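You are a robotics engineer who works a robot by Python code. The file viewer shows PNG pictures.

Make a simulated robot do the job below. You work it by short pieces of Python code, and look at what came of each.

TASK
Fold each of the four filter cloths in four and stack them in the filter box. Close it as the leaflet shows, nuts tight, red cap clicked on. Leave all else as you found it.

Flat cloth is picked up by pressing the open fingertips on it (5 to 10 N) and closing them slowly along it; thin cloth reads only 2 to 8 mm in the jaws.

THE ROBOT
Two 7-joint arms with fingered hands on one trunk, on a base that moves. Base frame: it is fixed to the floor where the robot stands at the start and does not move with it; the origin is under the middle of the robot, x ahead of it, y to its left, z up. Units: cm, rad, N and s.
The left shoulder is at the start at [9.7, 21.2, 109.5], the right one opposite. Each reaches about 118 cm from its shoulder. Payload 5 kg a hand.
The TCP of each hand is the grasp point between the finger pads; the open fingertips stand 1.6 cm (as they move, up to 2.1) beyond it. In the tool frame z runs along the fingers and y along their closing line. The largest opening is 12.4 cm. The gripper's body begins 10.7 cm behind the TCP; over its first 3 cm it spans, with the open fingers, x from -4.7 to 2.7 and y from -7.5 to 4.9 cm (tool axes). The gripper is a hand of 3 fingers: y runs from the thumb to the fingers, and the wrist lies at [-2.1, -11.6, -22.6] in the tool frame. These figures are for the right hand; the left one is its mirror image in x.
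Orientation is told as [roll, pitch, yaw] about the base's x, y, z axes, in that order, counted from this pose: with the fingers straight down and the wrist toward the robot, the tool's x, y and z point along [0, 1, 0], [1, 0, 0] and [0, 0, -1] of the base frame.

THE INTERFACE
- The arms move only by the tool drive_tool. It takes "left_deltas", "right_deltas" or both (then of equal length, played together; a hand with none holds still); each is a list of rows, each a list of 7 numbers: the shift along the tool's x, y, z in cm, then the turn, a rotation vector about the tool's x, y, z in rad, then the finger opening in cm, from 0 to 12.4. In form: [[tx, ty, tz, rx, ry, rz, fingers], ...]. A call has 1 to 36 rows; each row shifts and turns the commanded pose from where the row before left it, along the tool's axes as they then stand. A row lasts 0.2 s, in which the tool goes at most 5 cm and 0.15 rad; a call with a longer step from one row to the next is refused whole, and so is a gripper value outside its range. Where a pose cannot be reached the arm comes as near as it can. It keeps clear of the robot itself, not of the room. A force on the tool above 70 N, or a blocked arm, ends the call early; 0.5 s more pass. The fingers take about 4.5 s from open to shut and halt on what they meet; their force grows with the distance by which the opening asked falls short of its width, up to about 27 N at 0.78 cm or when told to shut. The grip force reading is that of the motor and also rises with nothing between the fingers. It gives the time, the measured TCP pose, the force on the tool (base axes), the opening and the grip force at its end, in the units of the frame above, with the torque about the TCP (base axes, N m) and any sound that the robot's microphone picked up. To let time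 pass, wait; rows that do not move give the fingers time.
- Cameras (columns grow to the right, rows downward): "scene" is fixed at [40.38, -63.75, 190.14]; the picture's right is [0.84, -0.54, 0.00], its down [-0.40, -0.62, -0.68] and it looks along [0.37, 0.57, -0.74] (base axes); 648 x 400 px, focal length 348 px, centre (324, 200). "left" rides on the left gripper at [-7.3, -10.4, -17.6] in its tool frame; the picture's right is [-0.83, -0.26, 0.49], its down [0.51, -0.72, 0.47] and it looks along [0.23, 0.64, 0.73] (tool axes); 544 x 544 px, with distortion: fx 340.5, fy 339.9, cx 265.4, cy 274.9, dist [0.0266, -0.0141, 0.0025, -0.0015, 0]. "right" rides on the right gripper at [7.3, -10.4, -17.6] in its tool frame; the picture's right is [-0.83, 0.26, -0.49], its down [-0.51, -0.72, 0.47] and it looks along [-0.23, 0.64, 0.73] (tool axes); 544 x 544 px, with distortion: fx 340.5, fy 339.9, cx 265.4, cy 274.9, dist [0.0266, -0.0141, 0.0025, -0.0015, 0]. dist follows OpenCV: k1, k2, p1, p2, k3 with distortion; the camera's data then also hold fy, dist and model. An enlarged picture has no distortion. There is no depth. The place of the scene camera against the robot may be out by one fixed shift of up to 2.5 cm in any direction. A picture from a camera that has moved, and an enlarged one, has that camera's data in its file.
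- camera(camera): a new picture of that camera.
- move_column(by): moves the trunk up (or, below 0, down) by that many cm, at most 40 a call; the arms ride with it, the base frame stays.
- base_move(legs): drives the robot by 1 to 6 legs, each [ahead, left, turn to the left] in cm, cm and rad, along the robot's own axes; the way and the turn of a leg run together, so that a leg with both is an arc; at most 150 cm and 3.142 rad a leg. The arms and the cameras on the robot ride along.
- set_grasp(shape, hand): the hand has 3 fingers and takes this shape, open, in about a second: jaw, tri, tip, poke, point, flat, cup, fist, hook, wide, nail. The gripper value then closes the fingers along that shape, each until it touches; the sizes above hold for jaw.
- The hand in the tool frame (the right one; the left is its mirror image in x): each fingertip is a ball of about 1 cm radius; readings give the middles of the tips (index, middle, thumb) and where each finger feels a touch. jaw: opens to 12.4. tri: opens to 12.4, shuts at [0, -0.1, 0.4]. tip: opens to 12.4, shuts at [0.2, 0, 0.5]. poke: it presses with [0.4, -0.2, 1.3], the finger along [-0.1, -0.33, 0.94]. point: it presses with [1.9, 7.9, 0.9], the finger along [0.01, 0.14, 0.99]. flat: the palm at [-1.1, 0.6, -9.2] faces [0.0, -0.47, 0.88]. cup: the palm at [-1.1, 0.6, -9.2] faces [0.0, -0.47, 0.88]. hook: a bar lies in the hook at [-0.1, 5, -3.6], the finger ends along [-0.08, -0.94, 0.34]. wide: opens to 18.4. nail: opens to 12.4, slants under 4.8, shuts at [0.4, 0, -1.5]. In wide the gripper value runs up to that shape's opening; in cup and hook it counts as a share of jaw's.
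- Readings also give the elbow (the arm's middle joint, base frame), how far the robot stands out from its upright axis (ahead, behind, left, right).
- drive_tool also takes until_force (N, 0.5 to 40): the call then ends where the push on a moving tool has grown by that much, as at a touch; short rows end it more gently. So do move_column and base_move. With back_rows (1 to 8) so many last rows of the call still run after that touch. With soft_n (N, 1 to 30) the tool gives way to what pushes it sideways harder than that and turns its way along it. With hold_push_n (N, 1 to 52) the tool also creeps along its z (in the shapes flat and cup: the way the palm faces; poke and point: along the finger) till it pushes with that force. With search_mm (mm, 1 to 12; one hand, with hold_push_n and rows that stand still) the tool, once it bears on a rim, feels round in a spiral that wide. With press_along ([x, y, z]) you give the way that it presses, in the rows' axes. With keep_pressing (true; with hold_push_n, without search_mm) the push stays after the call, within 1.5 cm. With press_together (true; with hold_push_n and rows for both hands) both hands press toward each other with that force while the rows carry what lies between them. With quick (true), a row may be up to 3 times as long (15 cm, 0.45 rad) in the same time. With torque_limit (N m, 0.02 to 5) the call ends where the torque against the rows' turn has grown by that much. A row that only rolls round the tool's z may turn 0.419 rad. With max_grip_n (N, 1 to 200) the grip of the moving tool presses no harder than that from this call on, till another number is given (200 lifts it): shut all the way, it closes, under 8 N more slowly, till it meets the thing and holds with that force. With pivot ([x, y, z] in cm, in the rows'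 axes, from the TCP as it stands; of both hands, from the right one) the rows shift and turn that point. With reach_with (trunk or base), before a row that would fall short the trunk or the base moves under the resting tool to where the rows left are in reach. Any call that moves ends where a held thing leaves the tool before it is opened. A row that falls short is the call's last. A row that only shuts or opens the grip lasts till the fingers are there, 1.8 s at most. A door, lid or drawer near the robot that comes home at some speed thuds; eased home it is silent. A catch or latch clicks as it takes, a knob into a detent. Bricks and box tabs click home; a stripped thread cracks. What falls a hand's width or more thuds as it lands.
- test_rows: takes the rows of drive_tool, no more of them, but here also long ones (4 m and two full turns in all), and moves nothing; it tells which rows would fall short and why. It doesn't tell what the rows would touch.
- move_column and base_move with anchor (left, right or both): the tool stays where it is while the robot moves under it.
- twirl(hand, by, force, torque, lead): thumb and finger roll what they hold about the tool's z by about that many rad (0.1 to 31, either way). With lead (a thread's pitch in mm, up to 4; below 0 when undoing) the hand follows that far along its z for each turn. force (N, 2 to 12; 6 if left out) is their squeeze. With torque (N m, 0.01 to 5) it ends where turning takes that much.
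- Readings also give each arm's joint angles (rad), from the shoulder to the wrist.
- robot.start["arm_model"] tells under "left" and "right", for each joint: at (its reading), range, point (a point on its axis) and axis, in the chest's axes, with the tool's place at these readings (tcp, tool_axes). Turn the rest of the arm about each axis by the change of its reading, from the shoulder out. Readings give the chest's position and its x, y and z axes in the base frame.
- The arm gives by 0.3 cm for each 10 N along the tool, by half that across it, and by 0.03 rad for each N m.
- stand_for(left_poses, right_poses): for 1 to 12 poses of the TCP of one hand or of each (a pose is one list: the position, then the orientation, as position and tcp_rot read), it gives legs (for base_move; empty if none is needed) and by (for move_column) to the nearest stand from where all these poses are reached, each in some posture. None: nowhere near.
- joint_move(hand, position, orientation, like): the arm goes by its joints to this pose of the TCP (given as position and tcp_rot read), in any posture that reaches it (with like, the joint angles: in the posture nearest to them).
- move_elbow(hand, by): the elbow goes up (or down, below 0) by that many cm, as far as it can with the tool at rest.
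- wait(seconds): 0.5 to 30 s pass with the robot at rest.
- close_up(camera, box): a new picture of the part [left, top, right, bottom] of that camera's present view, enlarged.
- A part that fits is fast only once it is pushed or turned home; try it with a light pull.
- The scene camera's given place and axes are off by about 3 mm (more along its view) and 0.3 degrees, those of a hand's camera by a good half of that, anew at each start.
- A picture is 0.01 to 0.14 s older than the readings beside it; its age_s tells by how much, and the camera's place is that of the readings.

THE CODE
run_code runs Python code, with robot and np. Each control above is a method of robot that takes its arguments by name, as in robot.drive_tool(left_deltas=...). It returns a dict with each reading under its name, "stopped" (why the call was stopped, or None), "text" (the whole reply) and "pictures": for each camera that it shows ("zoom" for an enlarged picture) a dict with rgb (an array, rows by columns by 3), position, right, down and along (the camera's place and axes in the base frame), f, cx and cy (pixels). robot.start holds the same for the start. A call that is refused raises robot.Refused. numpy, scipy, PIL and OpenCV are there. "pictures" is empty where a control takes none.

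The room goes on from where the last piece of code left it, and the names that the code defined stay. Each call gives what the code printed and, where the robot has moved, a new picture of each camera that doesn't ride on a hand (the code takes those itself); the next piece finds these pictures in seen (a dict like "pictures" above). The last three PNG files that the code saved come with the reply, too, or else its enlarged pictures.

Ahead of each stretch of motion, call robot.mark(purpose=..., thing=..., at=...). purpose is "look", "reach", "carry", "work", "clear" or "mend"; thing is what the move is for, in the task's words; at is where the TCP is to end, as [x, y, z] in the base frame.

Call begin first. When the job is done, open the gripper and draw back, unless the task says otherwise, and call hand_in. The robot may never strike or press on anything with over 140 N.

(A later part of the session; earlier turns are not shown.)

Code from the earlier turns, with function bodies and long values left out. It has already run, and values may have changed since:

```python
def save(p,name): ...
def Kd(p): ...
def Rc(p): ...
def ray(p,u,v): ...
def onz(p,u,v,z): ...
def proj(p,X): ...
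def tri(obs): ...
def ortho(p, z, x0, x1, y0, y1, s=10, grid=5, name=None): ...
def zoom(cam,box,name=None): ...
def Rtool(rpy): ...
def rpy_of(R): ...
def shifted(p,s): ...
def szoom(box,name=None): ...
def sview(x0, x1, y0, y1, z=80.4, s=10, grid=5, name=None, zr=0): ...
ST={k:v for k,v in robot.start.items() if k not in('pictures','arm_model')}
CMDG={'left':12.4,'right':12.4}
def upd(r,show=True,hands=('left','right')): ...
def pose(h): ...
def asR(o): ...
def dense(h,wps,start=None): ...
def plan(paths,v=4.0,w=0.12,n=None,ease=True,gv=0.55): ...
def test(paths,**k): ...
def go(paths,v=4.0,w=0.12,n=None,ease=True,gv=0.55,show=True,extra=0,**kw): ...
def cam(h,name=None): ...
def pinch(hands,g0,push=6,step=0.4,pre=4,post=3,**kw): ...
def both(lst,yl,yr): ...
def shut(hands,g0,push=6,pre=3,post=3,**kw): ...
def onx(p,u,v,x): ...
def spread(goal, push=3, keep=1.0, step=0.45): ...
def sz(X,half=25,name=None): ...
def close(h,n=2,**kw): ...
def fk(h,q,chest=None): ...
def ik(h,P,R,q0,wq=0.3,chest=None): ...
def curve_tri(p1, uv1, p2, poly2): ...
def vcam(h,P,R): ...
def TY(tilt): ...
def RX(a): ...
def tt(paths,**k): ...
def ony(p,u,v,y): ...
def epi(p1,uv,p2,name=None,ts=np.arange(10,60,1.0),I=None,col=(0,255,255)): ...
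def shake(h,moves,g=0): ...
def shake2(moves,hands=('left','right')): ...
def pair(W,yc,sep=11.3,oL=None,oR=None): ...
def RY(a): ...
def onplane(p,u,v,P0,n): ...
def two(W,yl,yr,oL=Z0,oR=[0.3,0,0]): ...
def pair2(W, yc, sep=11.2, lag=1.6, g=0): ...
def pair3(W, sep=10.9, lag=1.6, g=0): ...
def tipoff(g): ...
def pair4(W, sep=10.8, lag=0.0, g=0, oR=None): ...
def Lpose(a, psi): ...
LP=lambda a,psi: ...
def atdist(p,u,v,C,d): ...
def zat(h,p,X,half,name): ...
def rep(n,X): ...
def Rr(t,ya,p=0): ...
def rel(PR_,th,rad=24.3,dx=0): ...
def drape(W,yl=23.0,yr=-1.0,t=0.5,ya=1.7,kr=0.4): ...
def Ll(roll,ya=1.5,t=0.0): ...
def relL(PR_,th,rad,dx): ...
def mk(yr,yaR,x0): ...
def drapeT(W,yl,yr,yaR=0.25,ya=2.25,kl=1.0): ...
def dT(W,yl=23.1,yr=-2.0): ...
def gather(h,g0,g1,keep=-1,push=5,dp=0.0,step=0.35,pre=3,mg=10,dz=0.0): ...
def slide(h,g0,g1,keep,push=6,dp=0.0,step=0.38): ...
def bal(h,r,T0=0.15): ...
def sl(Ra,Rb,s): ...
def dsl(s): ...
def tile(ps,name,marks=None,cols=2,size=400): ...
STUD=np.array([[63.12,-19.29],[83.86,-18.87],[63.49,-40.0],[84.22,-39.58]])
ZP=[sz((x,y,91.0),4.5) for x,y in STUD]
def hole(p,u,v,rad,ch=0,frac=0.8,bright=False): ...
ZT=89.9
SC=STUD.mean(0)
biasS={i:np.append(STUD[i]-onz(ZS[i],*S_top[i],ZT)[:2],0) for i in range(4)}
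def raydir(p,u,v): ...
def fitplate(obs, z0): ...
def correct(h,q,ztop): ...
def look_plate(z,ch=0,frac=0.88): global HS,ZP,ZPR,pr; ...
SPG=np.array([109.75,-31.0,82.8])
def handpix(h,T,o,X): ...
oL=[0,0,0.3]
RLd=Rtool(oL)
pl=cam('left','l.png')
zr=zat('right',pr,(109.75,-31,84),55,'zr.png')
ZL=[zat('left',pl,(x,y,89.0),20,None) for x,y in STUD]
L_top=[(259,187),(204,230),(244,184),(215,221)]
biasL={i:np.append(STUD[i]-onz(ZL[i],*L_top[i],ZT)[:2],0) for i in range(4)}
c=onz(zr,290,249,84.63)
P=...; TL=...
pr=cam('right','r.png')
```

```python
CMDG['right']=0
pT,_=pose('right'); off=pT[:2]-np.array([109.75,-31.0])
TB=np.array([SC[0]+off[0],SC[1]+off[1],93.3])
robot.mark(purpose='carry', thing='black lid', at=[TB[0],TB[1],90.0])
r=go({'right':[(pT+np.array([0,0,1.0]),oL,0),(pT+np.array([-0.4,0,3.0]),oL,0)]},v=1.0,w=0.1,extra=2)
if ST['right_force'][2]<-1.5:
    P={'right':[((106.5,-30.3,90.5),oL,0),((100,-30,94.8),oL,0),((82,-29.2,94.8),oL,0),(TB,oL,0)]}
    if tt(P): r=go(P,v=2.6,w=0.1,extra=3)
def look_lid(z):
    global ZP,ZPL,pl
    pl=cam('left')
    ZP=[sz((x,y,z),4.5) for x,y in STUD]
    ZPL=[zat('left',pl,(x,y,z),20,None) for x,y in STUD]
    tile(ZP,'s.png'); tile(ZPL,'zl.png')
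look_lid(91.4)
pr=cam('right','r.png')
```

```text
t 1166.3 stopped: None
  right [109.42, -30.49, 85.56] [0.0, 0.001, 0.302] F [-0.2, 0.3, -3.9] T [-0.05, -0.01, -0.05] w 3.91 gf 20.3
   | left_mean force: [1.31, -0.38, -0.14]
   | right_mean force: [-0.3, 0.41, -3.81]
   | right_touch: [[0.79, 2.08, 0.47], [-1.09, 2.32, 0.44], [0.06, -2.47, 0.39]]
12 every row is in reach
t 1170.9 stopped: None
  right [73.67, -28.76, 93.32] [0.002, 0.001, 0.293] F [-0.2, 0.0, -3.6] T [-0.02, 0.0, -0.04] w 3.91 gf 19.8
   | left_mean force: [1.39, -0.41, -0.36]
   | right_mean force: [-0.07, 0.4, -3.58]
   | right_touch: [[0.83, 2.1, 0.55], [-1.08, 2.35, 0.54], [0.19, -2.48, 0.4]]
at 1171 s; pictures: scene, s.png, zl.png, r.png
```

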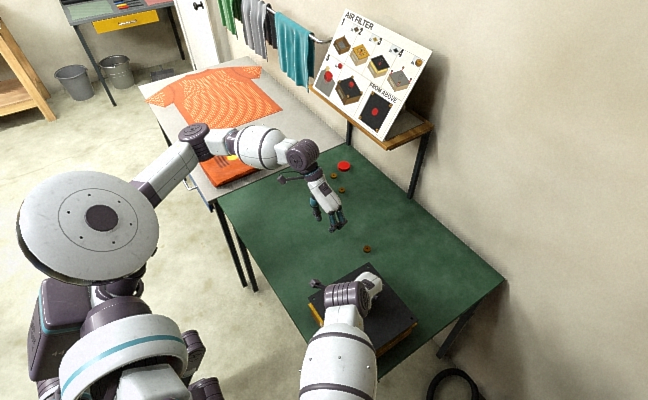

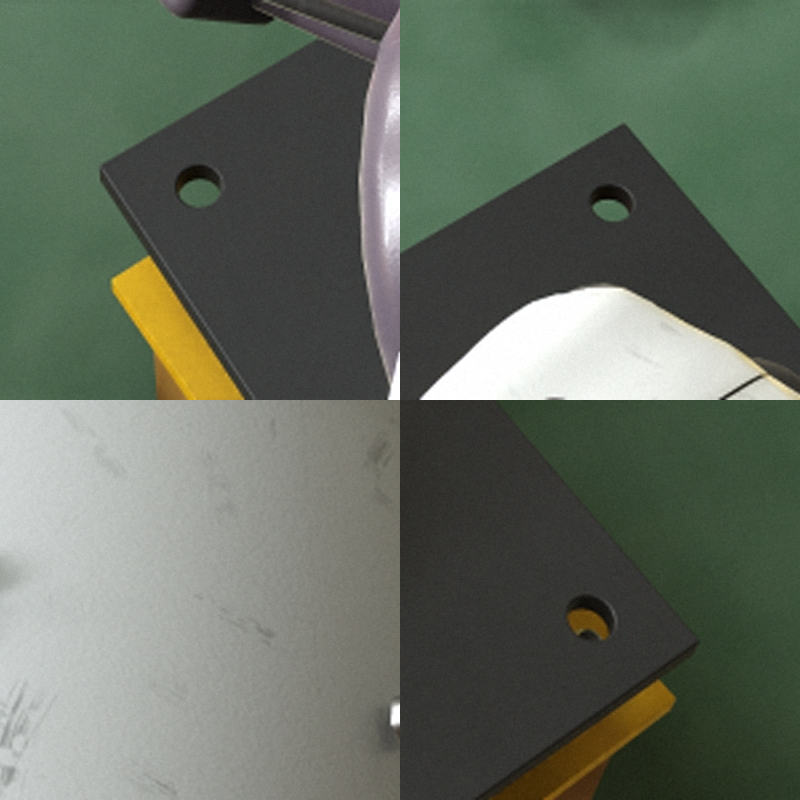

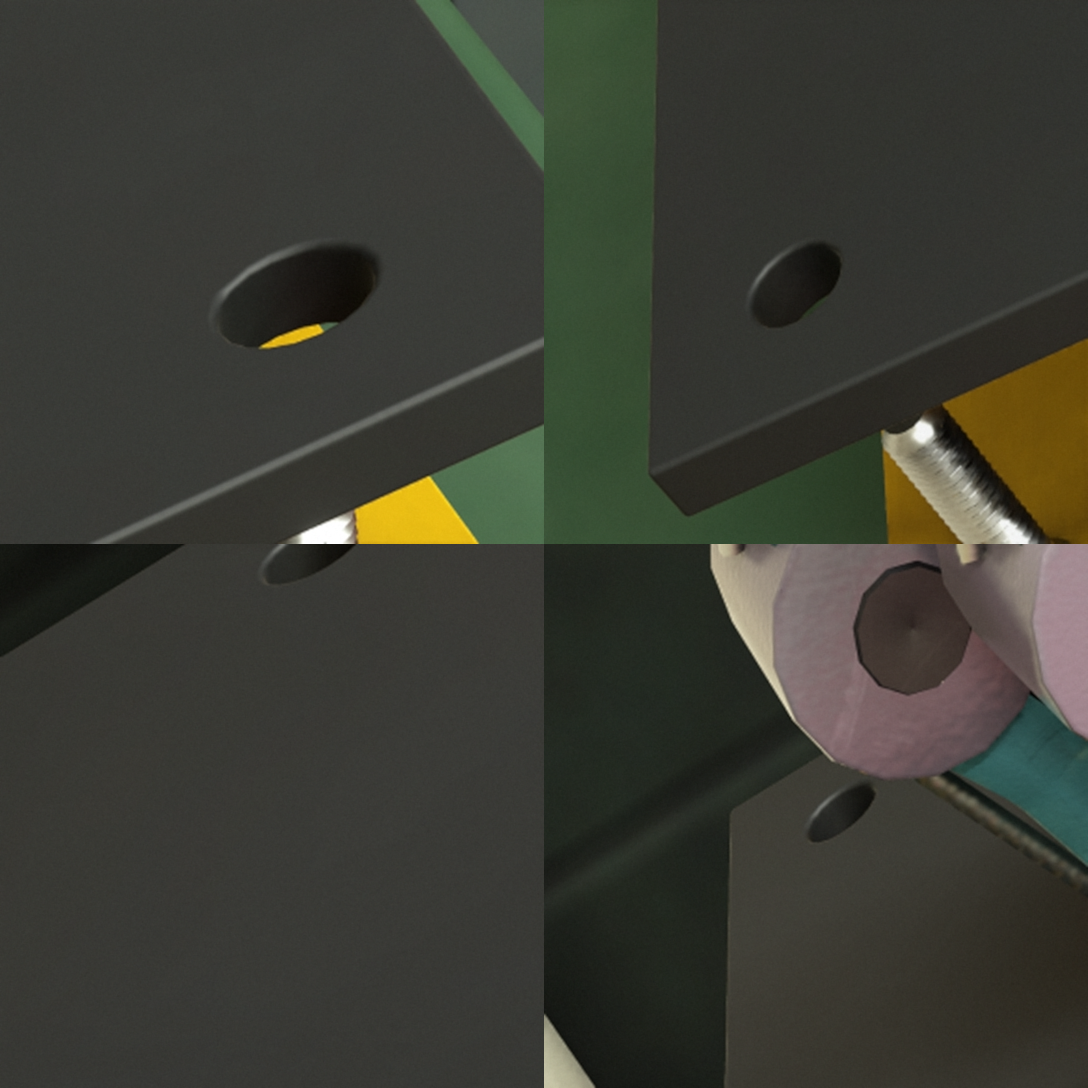

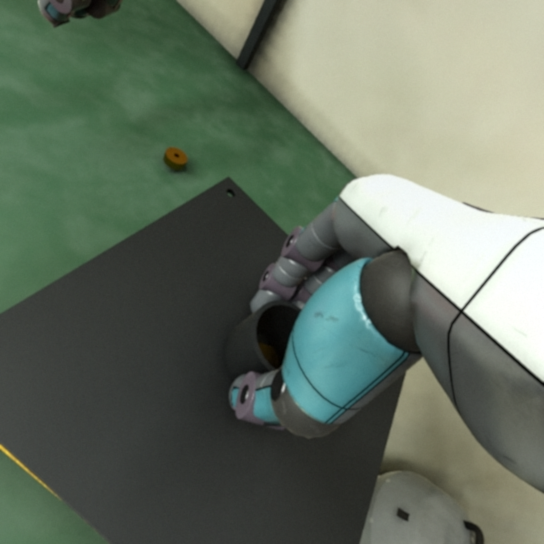

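```python
obs=[(0,ZP[0],199+124,186,biasS[0]),(1,ZP[1],212+124,203,biasS[1]),(3,ZP[3],191+124,218,biasS[3])]
obs+=[(0,ZPL[0],296,295,biasL[0]),(1,ZPL[1],251,284,biasL[1]),(3,ZPL[3],296,268,biasL[3])]
q=fitplate(obs,91.4)
q=fitplate(obs+[(2,ZPL[2],310,12,biasL[2])],91.4)
print(ZPL[2]['cx'],ZPL[2]['cy'],ZPL[2]['f'],proj(ZPL[2],np.array([*STUD[2],91.4])))
```

```text
shift [-0.159  0.132] z 91.52 rot [ 0.009  0.005 -0.018] rms 0.007
[[ 0.02  0.32 91.66]
 [ 0.03 -0.05 91.56]
 [-0.35  0.32 91.48]
 [-0.34 -0.05 91.37]]
shift [-0.154  0.13 ] z 91.51 rot [ 0.01   0.004 -0.018] rms 0.009
[[ 0.03  0.31 91.65]
 [ 0.03 -0.05 91.56]
 [-0.34  0.31 91.45]
 [-0.33 -0.05 91.36]]
-1520.3 3748.1 4655.9 [[272.553  17.734]]
at 1171 s; pictures: none, as the robot has not moved
```

```python
Tn,Rn=correct('right',q,90.7); print(Tn,rpy_of(Rn))
r=go({'right':[(Tn,Rn,0)]},v=0.4,w=0.02,extra=2)
look_lid(90.7)
```

```text
[ 73.807 -28.87   92.51 ] [-0.009 -0.     0.311]
t 1172.2 stopped: None
  right [73.79, -28.86, 92.43] [-0.009, 0.002, 0.316] F [0.1, 1.0, -3.4] T [-0.18, 0.06, -0.09] w 3.91 gf 20.0
   | left_mean force: [1.46, -0.35, -0.33]
   | right_mean force: [0.15, 1.0, -3.58]
   | right_touch: [[0.89, 2.11, 0.51], [-1.11, 2.31, 0.45], [0.13, -2.44, 0.43]]
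at 1172 s; pictures: scene, s.png, zl.png
```

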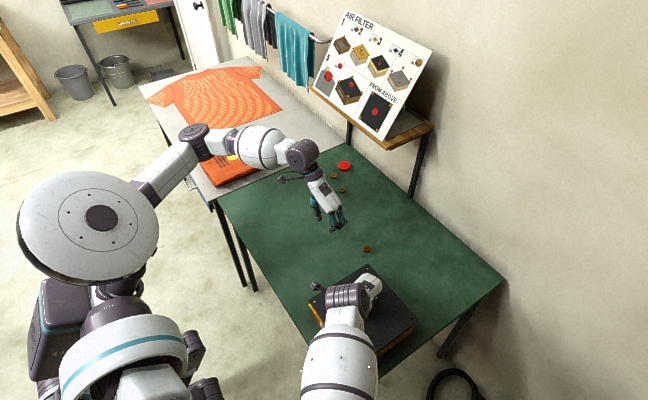

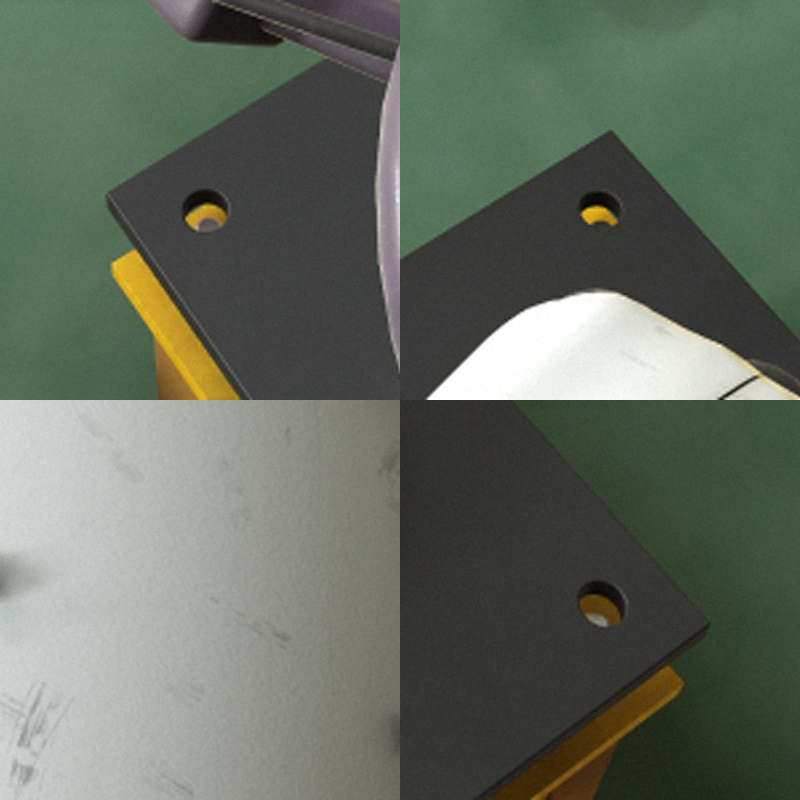

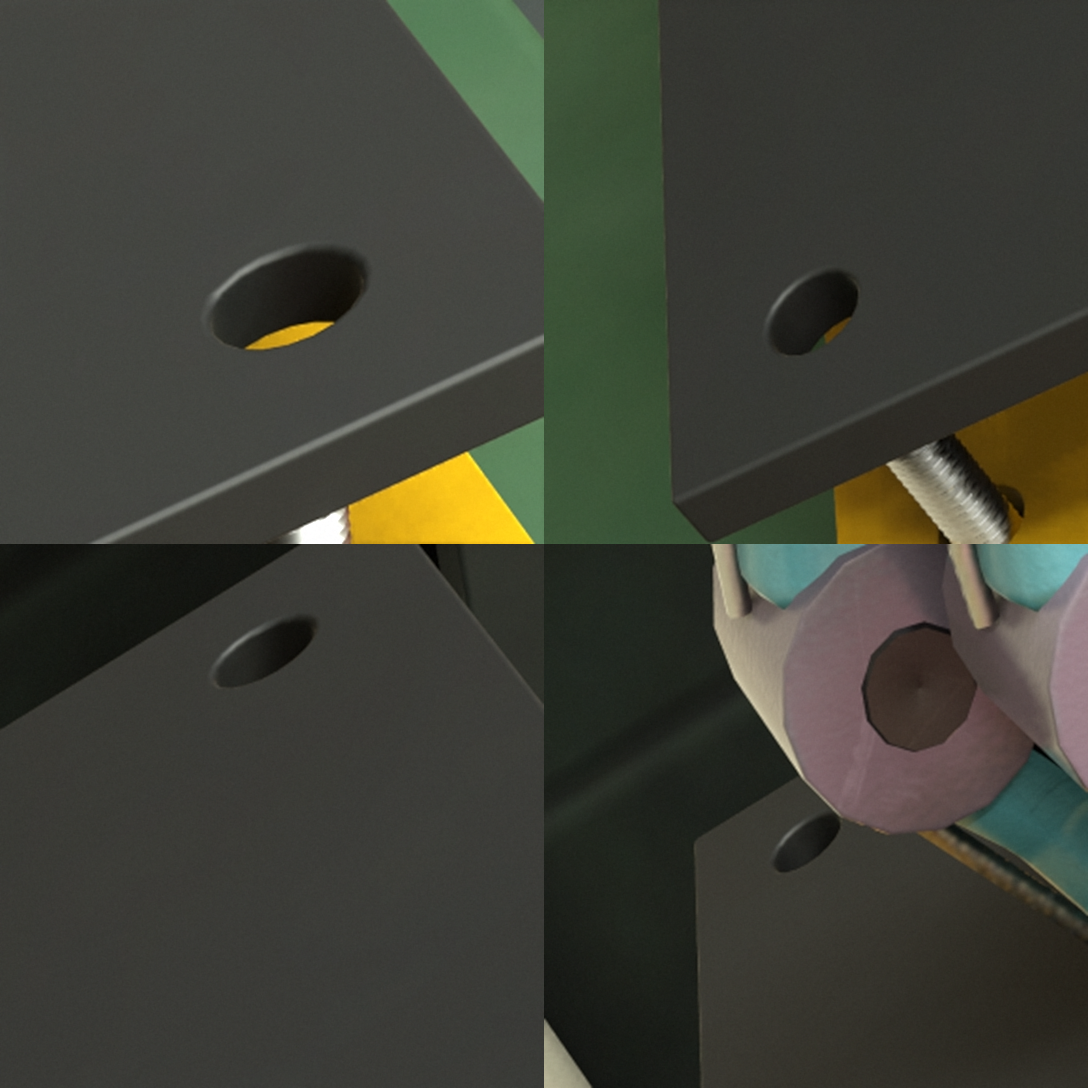

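```python
obs=[(0,ZP[0],206+124,210,biasS[0]),(1,ZP[1],200+124,209,biasS[1]),(3,ZP[3],203+124,204,biasS[3])]
obs+=[(0,ZPL[0],286,297,biasL[0]),(1,ZPL[1],267,311,biasL[1]),(2,ZPL[2],264,108,biasL[2]),(3,ZPL[3],262,299,biasL[3])]
q=fitplate(obs,90.7)
if np.abs(q[:2]).max()<0.15 and abs(q[5])<0.012:
    Tn,Rn=correct('right',q,90.5)
    P={'right':[(Tn,Rn,0),(Tn-np.array([0,0,2.7]),Rn,0)]}
    r=go(P,v=0.3,w=0.02,ease=False,until_force=6)
    look_lid(88.4)
```

```text
shift [-0.01   0.023] z 90.66 rot [-0.001  0.004  0.004] rms 0.007
[[-0.05 -0.02 90.7 ]
 [-0.05  0.07 90.61]
 [ 0.03 -0.02 90.71]
 [ 0.03  0.07 90.63]]
t 1174.9 stopped: stopped in row 10 (right hand): the force on the tool changed by as much as was asked; the commanded pose now lies on the row's line, as far along as the tool got
  right [73.86, -28.98, 90.17] [-0.014, -0.003, 0.307] F [0.1, 0.6, -2.4] T [-0.09, 0.08, -0.04] w 3.95 gf 19.7
   | right_touch: [[0.82, 2.07, 0.48], [-1.17, 2.29, 0.41], [0.17, -2.57, 0.41]]
at 1175 s; pictures: scene, s.png, zl.png
```

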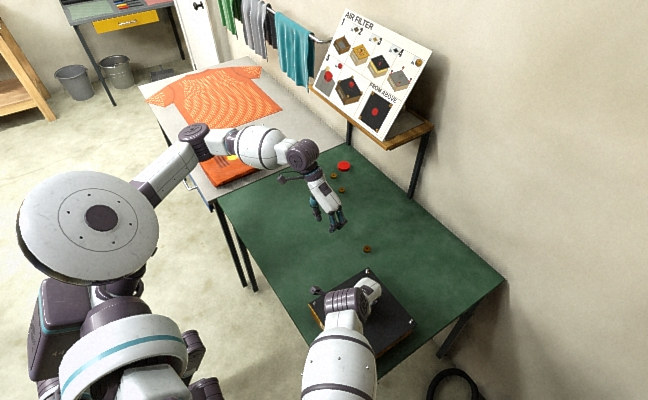

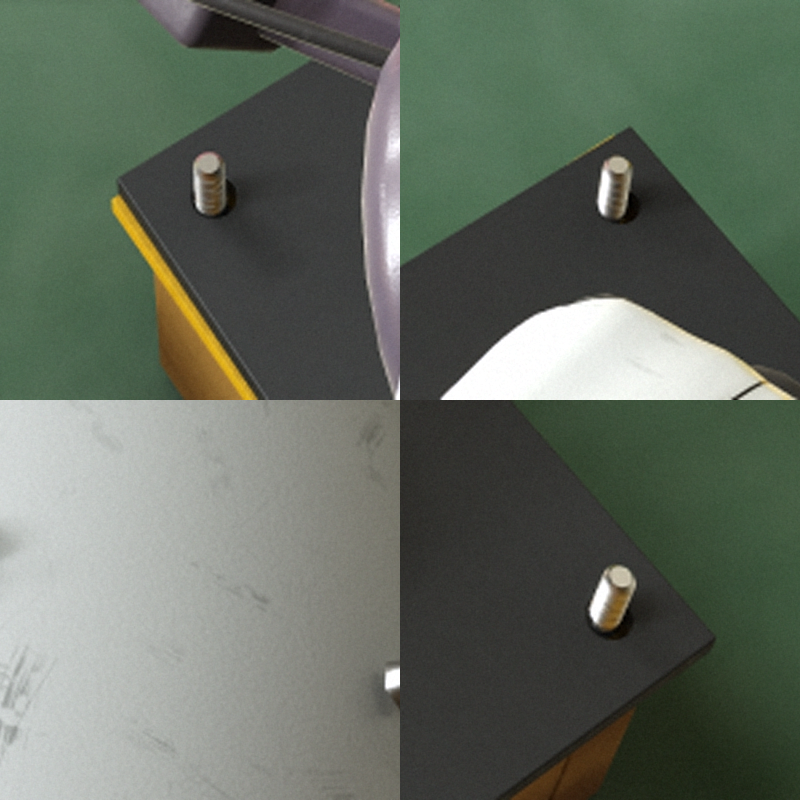

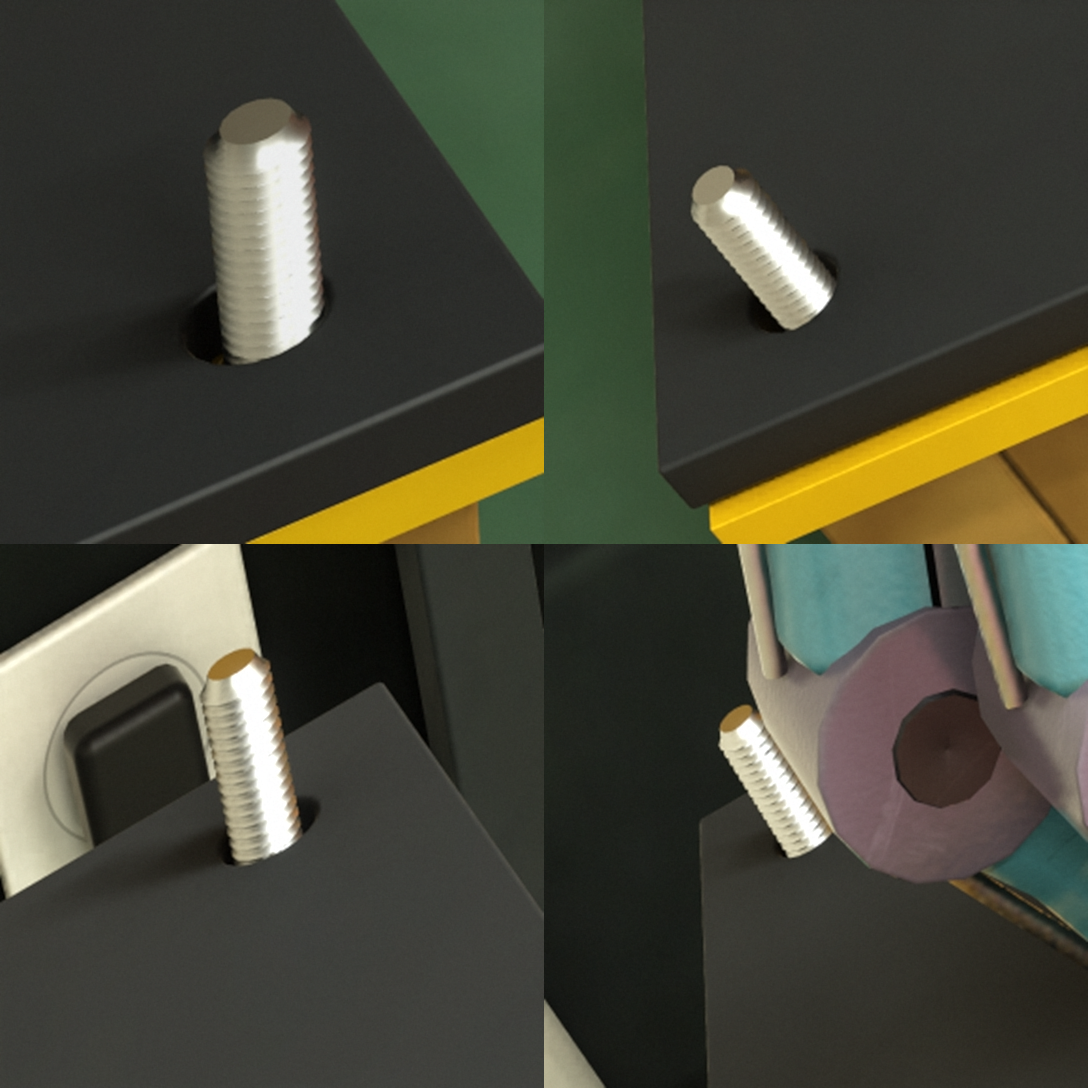

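```python
NUT=[(92.9,-8.14),(102,23),(104,32.5),(94,28)]
ZN=[sz((x,y,81.7),4.5) for x,y in NUT]
tile(ZN,'s.png')
RW=((80,-58,100),[0,0,0.7],4)
for i in (2,3):
    for yaw in (-0.3,-0.7,-1.1):
        o=[0,0,yaw]
        print('L stud',i,yaw,end=' '); tt({'right':[((78,-40,99),[0,0,0.5],4),RW,RW,RW,RW],'left':[((80,1,97),[0,0,-1.2],4),((80,-5,98),o,4),((STUD[i][0],-25,97),o,4),((*STUD[i],93),o,4),((*STUD[i],89.5),o,4)]})
for i in (2,3):
  for yaw in (0.3,0.6):
    o=[0,0,yaw]
    print('R',i,yaw,end=' '); tt({'right':[((76,-27,97),o,4),((92.9,-8.1,88),o,4),((92.9,-8.1,81.6),o,4),((92,-12,94),o,4),((*STUD[i],95),o,4),((*STUD[i],89.5),o,4)]})
```

```text
L stud 2 -0.3 29 every row is in reach
L stud 2 -0.7 27 every row is in reach
L stud 2 -1.1 27 every row is in reach
L stud 3 -0.3 27 every row is in reach
L stud 3 -0.7 26 every row is in reach
L stud 3 -1.1 26 every row is in reach
R 2 0.3 37 every row is in reach
R 2 0.6 37 every row is in reach
R 3 0.3 33 every row is in reach
R 3 0.6 33 every row is in reach
at 1175 s; pictures: scene, s.png
```

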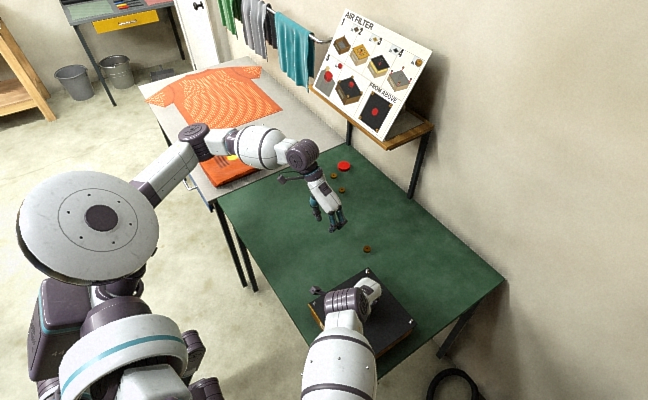

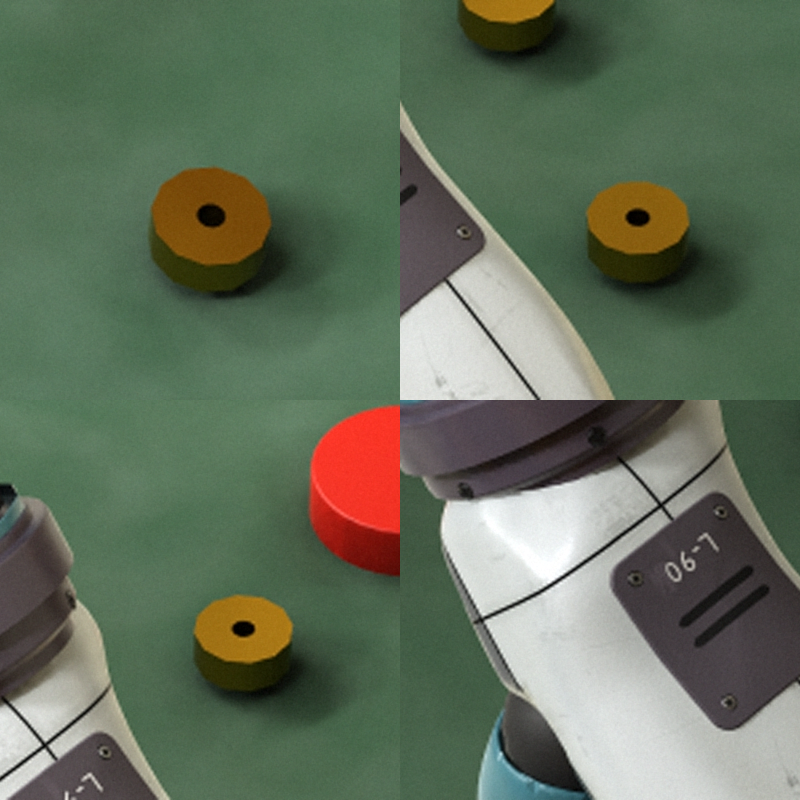

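```python
N0=onz(ZN[0],335,215,81.7); print(N0, 'dia',120*np.dot(N0-np.array(ZN[0]['position']),ZN[0]['along'])/ZN[0]['f'])
print('height: bottom edge',onz(ZN[0],335,264,81.7),[onz(ZN[0],332,292,z) for z in (80.3,80.5)])
p0,R0=pose('right')
robot.mark(purpose='clear', thing='black lid', at=[78,-26,97])
r=go({'right':[(p0,R0,4.9),(p0+np.array([0,0,0.4]),R0,6.0)]},v=1.0,w=0.1)
P={'right':[(p0+np.array([0.1,0.1,4.0]),R0,6.4),((80,-24.5,96),[0,0,0.6],6.4),((88,-15,94.5),[0,0,0.85],6.4)]}
if tt(P):
    r=go(P,v=2.8,w=0.12)
    robot.mark(purpose='reach', thing='brass nut', at=[N0[0],N0[1],81.7])
    r=robot.set_grasp(shape='tip',hand='right'); upd(r,True,('right',)); CMDG['right']=12.4
    print(r['right_fingertips'],r['right_grip_width'])
pr=cam('right','r.png'); pl=cam('left','l.png')
```

```text
[92.882 -8.116 81.7  ] dia 2.791779429749979
height: bottom edge [92.046 -9.2   81.7  ] [array([92.201, -9.094, 80.3  ]), array([92.103, -9.192, 80.5  ])]
t 1178.5 stopped: None
  right [73.86, -28.97, 90.53] [-0.016, -0.003, 0.307] F [0.2, 0.4, -0.1] T [-0.1, 0.06, -0.06] w 5.81 gf 0.1
8 every row is in reach
t 1181.2 stopped: None
  right [87.95, -14.95, 94.62] [0.007, -0.007, 0.854] F [0.1, 0.4, -0.2] T [-0.09, 0.04, -0.03] w 6.31 gf 0.0
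t 1182.1 stopped: None
  right [87.94, -14.94, 94.6] [0.007, -0.008, 0.854] F [0.1, 0.5, -0.1] T [-0.11, 0.04, -0.04] w 11.55 gf 0.2
[[0.02, 6.92, 0.42], [-1.41, -0.3, -5.47], [0.0, -7.11, 0.19]] 11.55
at 1183 s; pictures: scene, r.png, l.png
```

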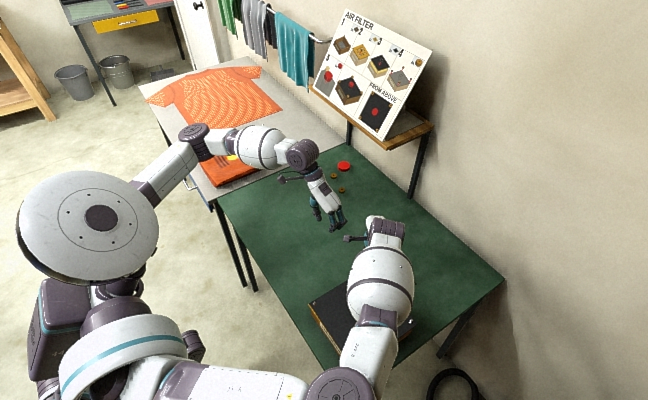

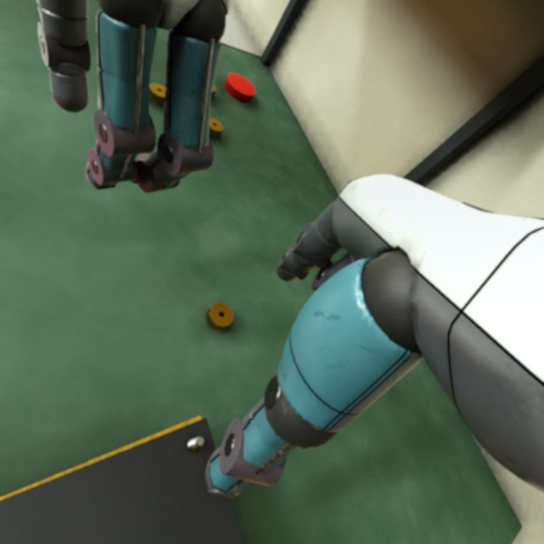

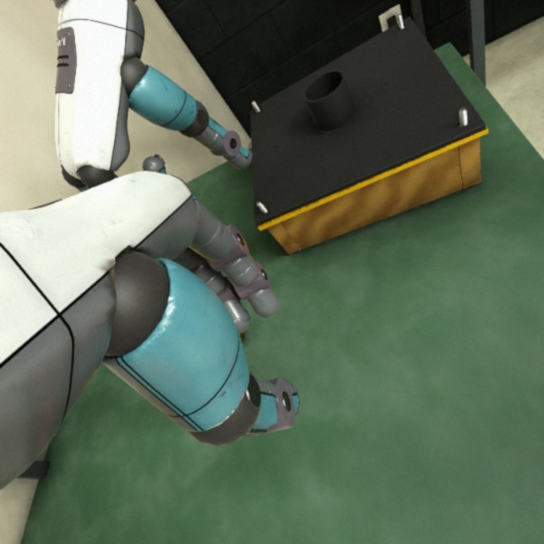

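```python
zr=zat('right',pr,(92.9,-8.1,81.3),24,'zr.png')
```

```text
at 1185 s; pictures: zr.png
```

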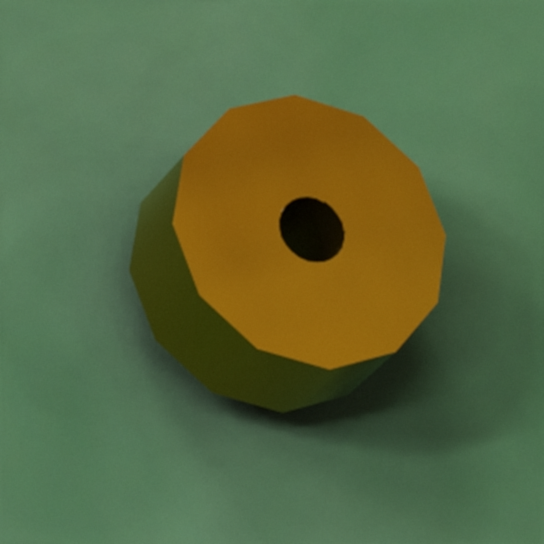

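```python
X,res=tri([(zr,312,229),(ZN[0],335,215)]); print(X,res)
zt=81.8
for zt in (81.6,81.8,82.0):
    a=onz(zr,173,222,zt); zb=min(np.arange(79.5,81.5,0.02),key=lambda z:np.linalg.norm(onz(zr,130,269,z)[:2]-a[:2]))
    c=onz(zr,312,229,zt)
    V=[onz(zr,u,v,zt)-c for u,v in [(295,96),(362,116),(419,167),(446,235),(438,303),(395,353),(330,369),(257,349),(200,296),(173,222),(185,154),(230,109)]]
    print(zt,c,'bottom',round(zb,2),'r',np.round(np.mean([np.linalg.norm(v) for v in V]),3),'ang',np.round([np.arctan2(v[1],v[0]) for v in V[:4]],2))
```

```text
[93.371 -7.685 80.995] [0.13, 0.13]
81.6 [93.165 -7.823 81.6  ] bottom 80.5 r 1.394 ang [ 1.36  0.84  0.31 -0.22]
81.8 [93.051 -7.89  81.8  ] bottom 80.7 r 1.384 ang [ 1.36  0.84  0.31 -0.22]
82.0 [92.937 -7.957 82.   ] bottom 80.9 r 1.375 ang [ 1.36  0.84  0.31 -0.22]
at 1185 s; pictures: none, as the robot has not moved
```

```python
oN=[0,0,1.08]; RN=Rtool(oN); NC=np.array([93.1,-7.87,0]); CMDG['right']=11.6
TN=NC-0.1*RN[:,0]+0.1*RN[:,1]
P={'right':[((91.5,-10.5,93),[0,0,1.0],8.0),(TN+np.array([0,0,88]),oN,5.0),(TN+np.array([0,0,83.8]),oN,3.9)]}
if tt(P): r=go(P,v=1.6,w=0.1,extra=1)
print(r['right_fingertips'])
pr=cam('right'); zr=zat('right',pr,(93.1,-7.87,82),60,'zr.png')
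```

```text
16 every row is in reach
t 1190.8 stopped: None
  right [93.23, -7.84, 83.73] [0.0, 0.0, 1.077] F [-0.1, 0.2, 0.1] T [-0.07, 0.01, -0.04] w 4.1 gf 0.1
[[0.17, 2.78, 0.42], [-1.3, -0.41, -5.63], [0.02, -2.91, 0.29]]
at 1191 s; pictures: scene, zr.png
```

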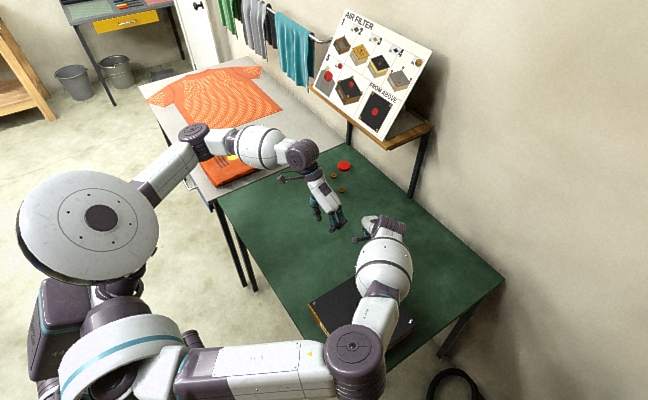

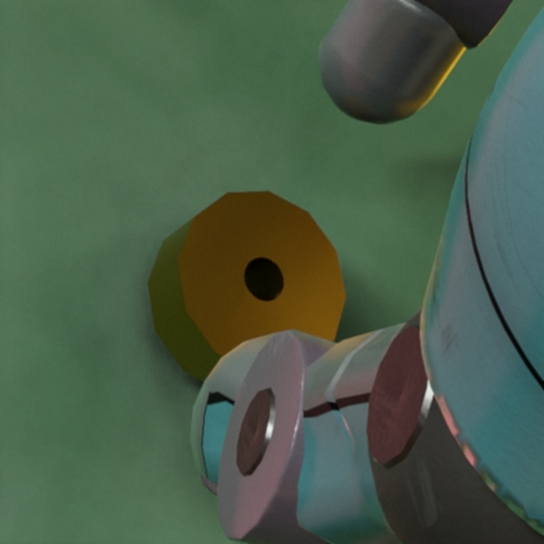

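```python
p,R=pose('right')
for z in (81.5,81.7): 
    c=onz(zr,264,279,z); print(c,(c-p)@R)
tips=np.array(r['right_fingertips'])
print(proj(zr,p+R@tips[0]),proj(zr,p+R@tips[2]))
d=np.dot(p+R@tips[0]-np.array(zr['position']),zr['along']); print('px per cm',zr['f']/d)
# size of the nut gives its distance
cc=onz(zr,264,279,81.7); print([round(float(np.linalg.norm(onz(zr,u,v,81.7)-cc)),3) for u,v in [(226,192),(269,191),(309,211),(336,249),(346,296),(179,264),(192,219)]])
```

```text
[93.191 -7.787 81.5  ] [0.06  0.028 2.23 ]
[93.078 -7.844 81.7  ] [ 0.131 -0.076  2.03 ]
[[365.922  80.435]] [[268.371 438.332]]
px per cm 66.18027364128463
[1.395, 1.382, 1.404, 1.387, 1.385, 1.365, 1.389]
at 1191 s; pictures: none, as the robot has not moved
```

```python
r=go({'right':[((93.2,-7.85,81.6),oN,3.5)]},v=0.6,w=0.1,ease=False,until_force=3)
r=close('right',2,max_grip_n=8)
pr=cam('right'); zr=zat('right',pr,(93.1,-7.87,81.7),60,'zr.png')
```

```text
t 1192.1 stopped: None
  right [93.25, -7.94, 81.6] [0.0, 0.0, 1.077] F [-0.1, 0.1, 0.1] T [-0.06, 0.03, -0.03] w 3.42 gf 0.0
t 1193.8 stopped: None
  right [93.24, -7.94, 81.59] [0.0, 0.0, 1.077] F [0.0, 0.2, 0.0] T [-0.06, 0.04, -0.01] w 2.05 gf 7.9
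   | left_mean force: [1.02, -0.33, -0.35]
   | right_mean force: [-0.04, 0.09, 0.14]
   | right_touch: [[0.37, 1.19, 0.54], -, [-0.13, -1.44, 0.4]]
   tips [[0.36, 1.95, 0.49], [-1.34, -0.49, -6.59], [-0.14, -2.18, 0.33]]
at 1194 s; pictures: scene, zr.png
```

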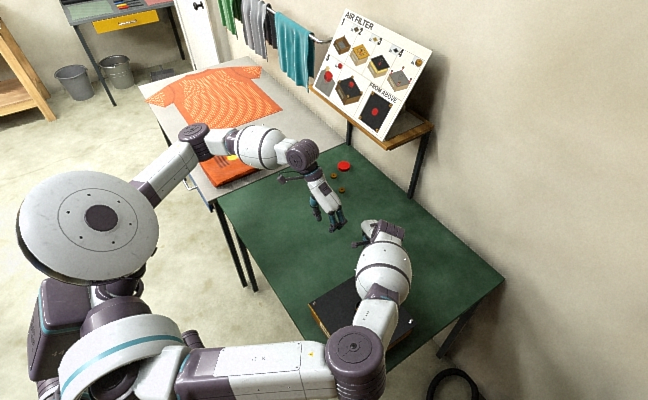

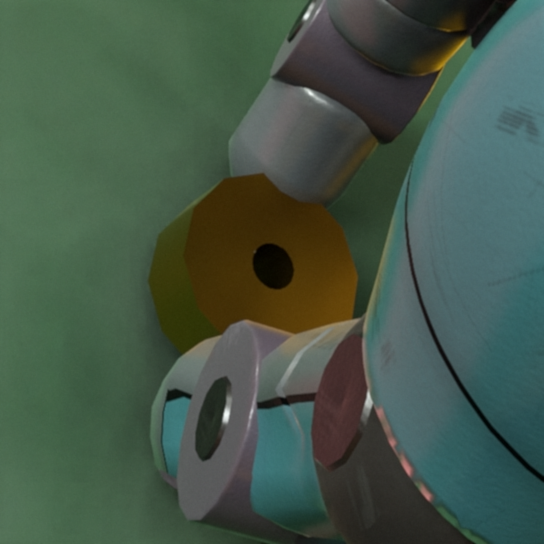

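```python
CMDG['right']=0
oS=[0,0,0.3]; RS=Rtool(oS)
NT=np.array([0.12,-0.12,0])
TS=np.array([*STUD[3],0])+np.array([0.1,0.2,0])-RS@NT
robot.mark(purpose='carry', thing='brass nut', at=[TS[0],TS[1],91.2])
P={'right':[((93.24,-7.94,83.5),oN,0),((93.2,-10,90),[0,0,1.0],0),((90,-24,95),[0,0,0.6],0),(TS+np.array([0.6,1.5,95.0]),oS,0),(TS+np.array([0,0,94.0]),oS,0)]}
if tt(P): r=go(P,v=2.8,w=0.12,extra=2)
pr=cam('right'); pl=cam('left')
zr=zat('right',pr,(*STUD[3],92),60,'zr.png')
zl=zat('left',pl,(*STUD[3],92),32,'zl.png')
zs=sz((*STUD[3],92),7,'s.png')
```

```text
12 every row is in reach
t 1197.8 stopped: None
  right [84.57, -39.41, 94.18] [-0.008, 0.004, 0.308] F [0.0, 0.4, -0.5] T [-0.1, 0.06, -0.05] w 2.01 gf 7.9
   | left_mean force: [1.18, 0.0, -0.46]
   | right_mean force: [-0.15, 0.1, -0.73]
   | right_touch: [[0.2, 1.31, 0.5], -, [0.04, -1.31, 0.37]]
at 1198 s; pictures: scene, zr.png, zl.png, s.png
```

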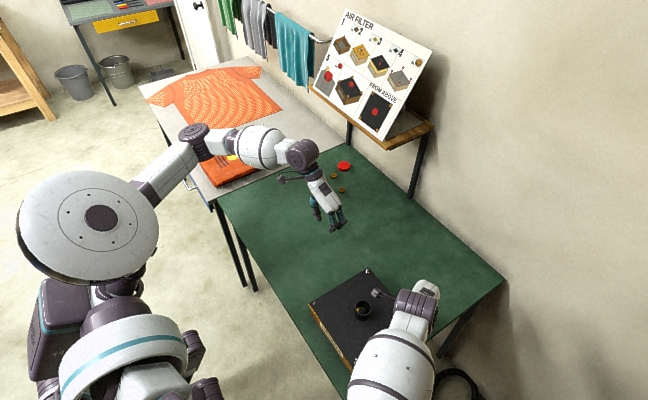

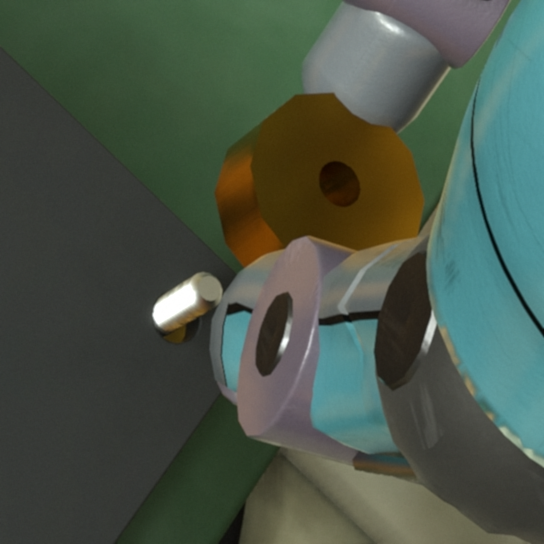

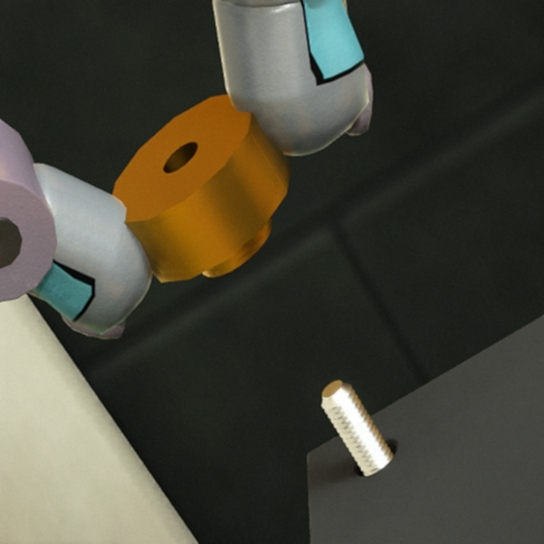

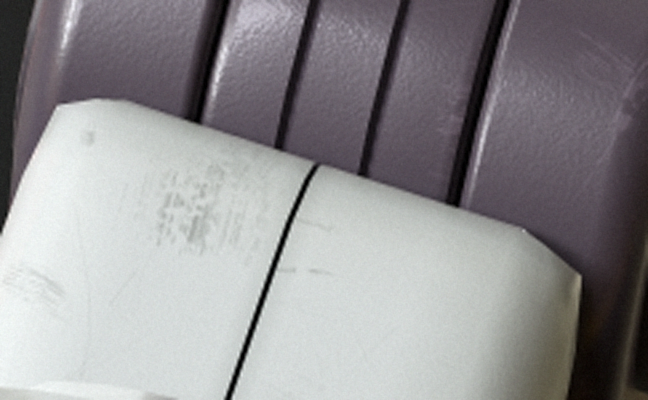

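```python
def offs(a,b,nut_a,nut_b,st_a,st_b):
    S,rs=tri([(a,*st_a),(b,*st_b)])
    # shift both cameras' rays so that they meet at the stud, then triangulate the nut
    out=[]
    for p,su,nu in ((a,st_a,nut_a),(b,st_b,nut_b)):
        o,d=raydir(p,*su); e=S-o; sh=e-d*(e@d)
        o2,d2=raydir(p,*nu); out.append((o2+sh,d2))
    A=sum(np.eye(3)-np.outer(d,d) for o,d in out); bb=sum((np.eye(3)-np.outer(d,d))@o for o,d in out)
    N=np.linalg.solve(A,bb)
    print('stud',S,rs,'nut',N,'res',[round(float(np.linalg.norm(np.cross(N-o,d))),3) for o,d in out],'nut-stud',N-S)
    return S,N
S,N=offs(zr,zl,(339,184),(181,157),(211,290),(333,388))
p,R=pose('right'); print('nut in tool',(N-p)@R)
# nut axis from the left view: collar bottom centre
for z in (1.3,1.4,1.5): print(z,proj(zl,N-np.array([0,0,z])))
```

```text
stud [ 84.347 -39.314  90.087] [0.05, 0.05] nut [ 84.356 -38.988  94.645] res [0.033, 0.033] nut-stud [0.009 0.327 4.558]
nut in tool [ 0.464 -0.078 -0.469]
1.3 [[224.711 229.312]]
1.4 [[228.091 234.76 ]]
1.5 [[231.46  240.192]]
at 1198 s; pictures: none, as the robot has not moved
```

```python
p,R=pose('right')
Tn=p+np.array([-0.01,-0.33,-2.5])
r=go({'right':[(Tn,oS,0)]},v=0.7,w=0.02,extra=2)
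pr=cam('right'); pl=cam('left')
zr2=zat('right',pr,(*STUD[3],91),60,'zr.png')
zl2=zat('left',pl,(*STUD[3],91),22,'zl.png')
```

```text
t 1199.5 stopped: None
  right [84.57, -39.8, 91.61] [-0.003, -0.002, 0.3] F [0.3, 0.7, -0.8] T [-0.12, 0.06, -0.05] w 1.9 gf 8.2
   | left_mean force: [1.17, -0.05, -0.46]
   | right_mean force: [0.35, 0.54, -0.78]
   | right_touch: [[0.21, 1.35, 0.52], -, [-0.08, -1.26, 0.36]]
at 1200 s; pictures: scene, zr.png, zl.png
```

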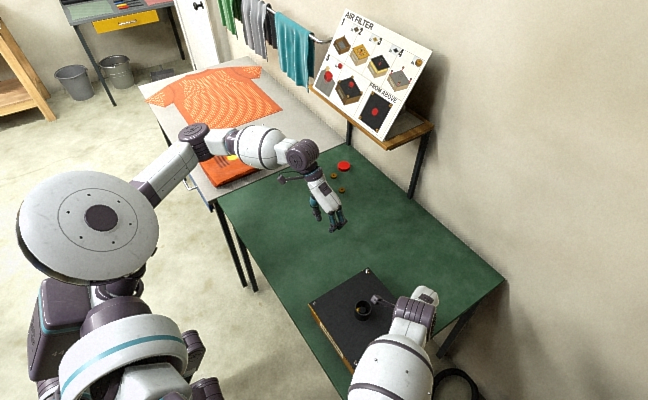

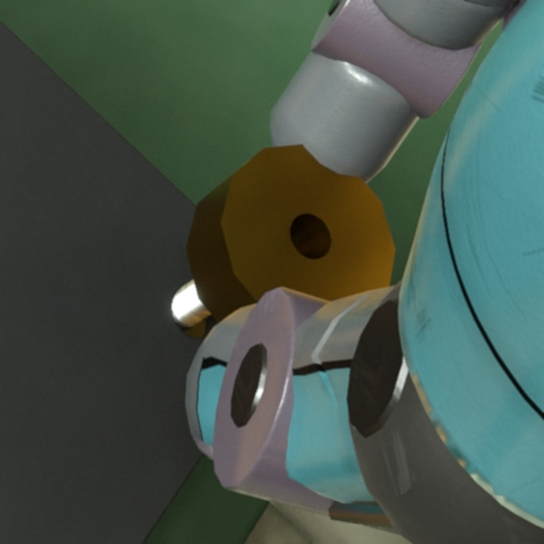

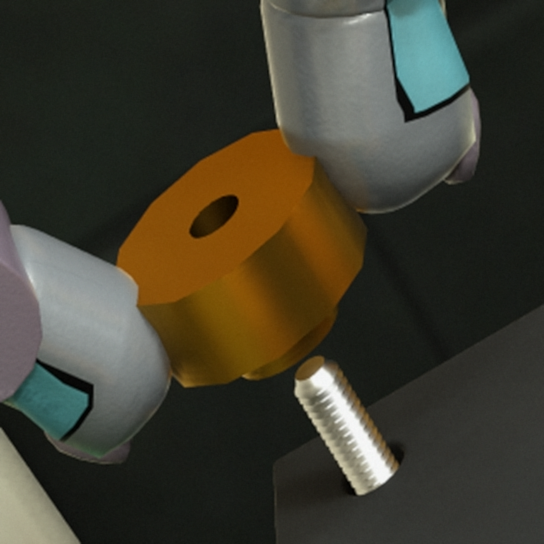

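```python
S2_,N2=offs(zr2,zl2,(310,236),(214,216),(186,305),(375,473))
robot.mark(purpose='work', thing='brass nut', at=[84.55,-39.8,89.7])
r=robot.drive_tool(right_deltas=[[0,0,0.1,0,0,0,0]]*9,until_force=2.5); upd(r,True,('right',))
r=robot.drive_tool(right_deltas=[[0,0,0,0,0,0,0]]*4,hold_push_n=3); upd(r,True,('right',))
pr=cam('right'); pl=cam('left')
zr2=zat('right',pr,(*STUD[3],91),60,'zr.png')
zl2=zat('left',pl,(*STUD[3],91),22,'zl.png')
```

```text
stud [ 84.312 -39.24   88.607] [0.02, 0.02] nut [ 84.382 -39.424  92.078] res [0.005, 0.005] nut-stud [ 0.07  -0.184  3.472]
t 1201.6 stopped: stopped in row 8 (right hand): the force on the tool changed by as much as was asked; the commanded pose now lies on the row's line, as far along as the tool got
  right [84.57, -39.82, 91.18] [-0.003, -0.004, 0.3] F [0.4, 0.4, 0.9] T [-0.11, 0.09, -0.05] w 1.9 gf 8.0
   | right_touch: [[0.22, 1.37, 0.56], -, [-0.15, -1.33, 0.46]]
t 1202.7 stopped: None
  right [84.57, -39.82, 91.15] [-0.003, -0.004, 0.3] F [0.6, 0.1, 2.2] T [-0.12, 0.1, -0.05] w 1.9 gf 7.9
   | left_mean force: [1.09, -0.04, -0.41]
   | right_mean force: [0.49, 0.21, 1.57]
   | right_touch: [[0.19, 1.32, 0.47], -, [-0.14, -1.29, 0.42]]
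at 1203 s; pictures: scene, zr.png, zl.png
```

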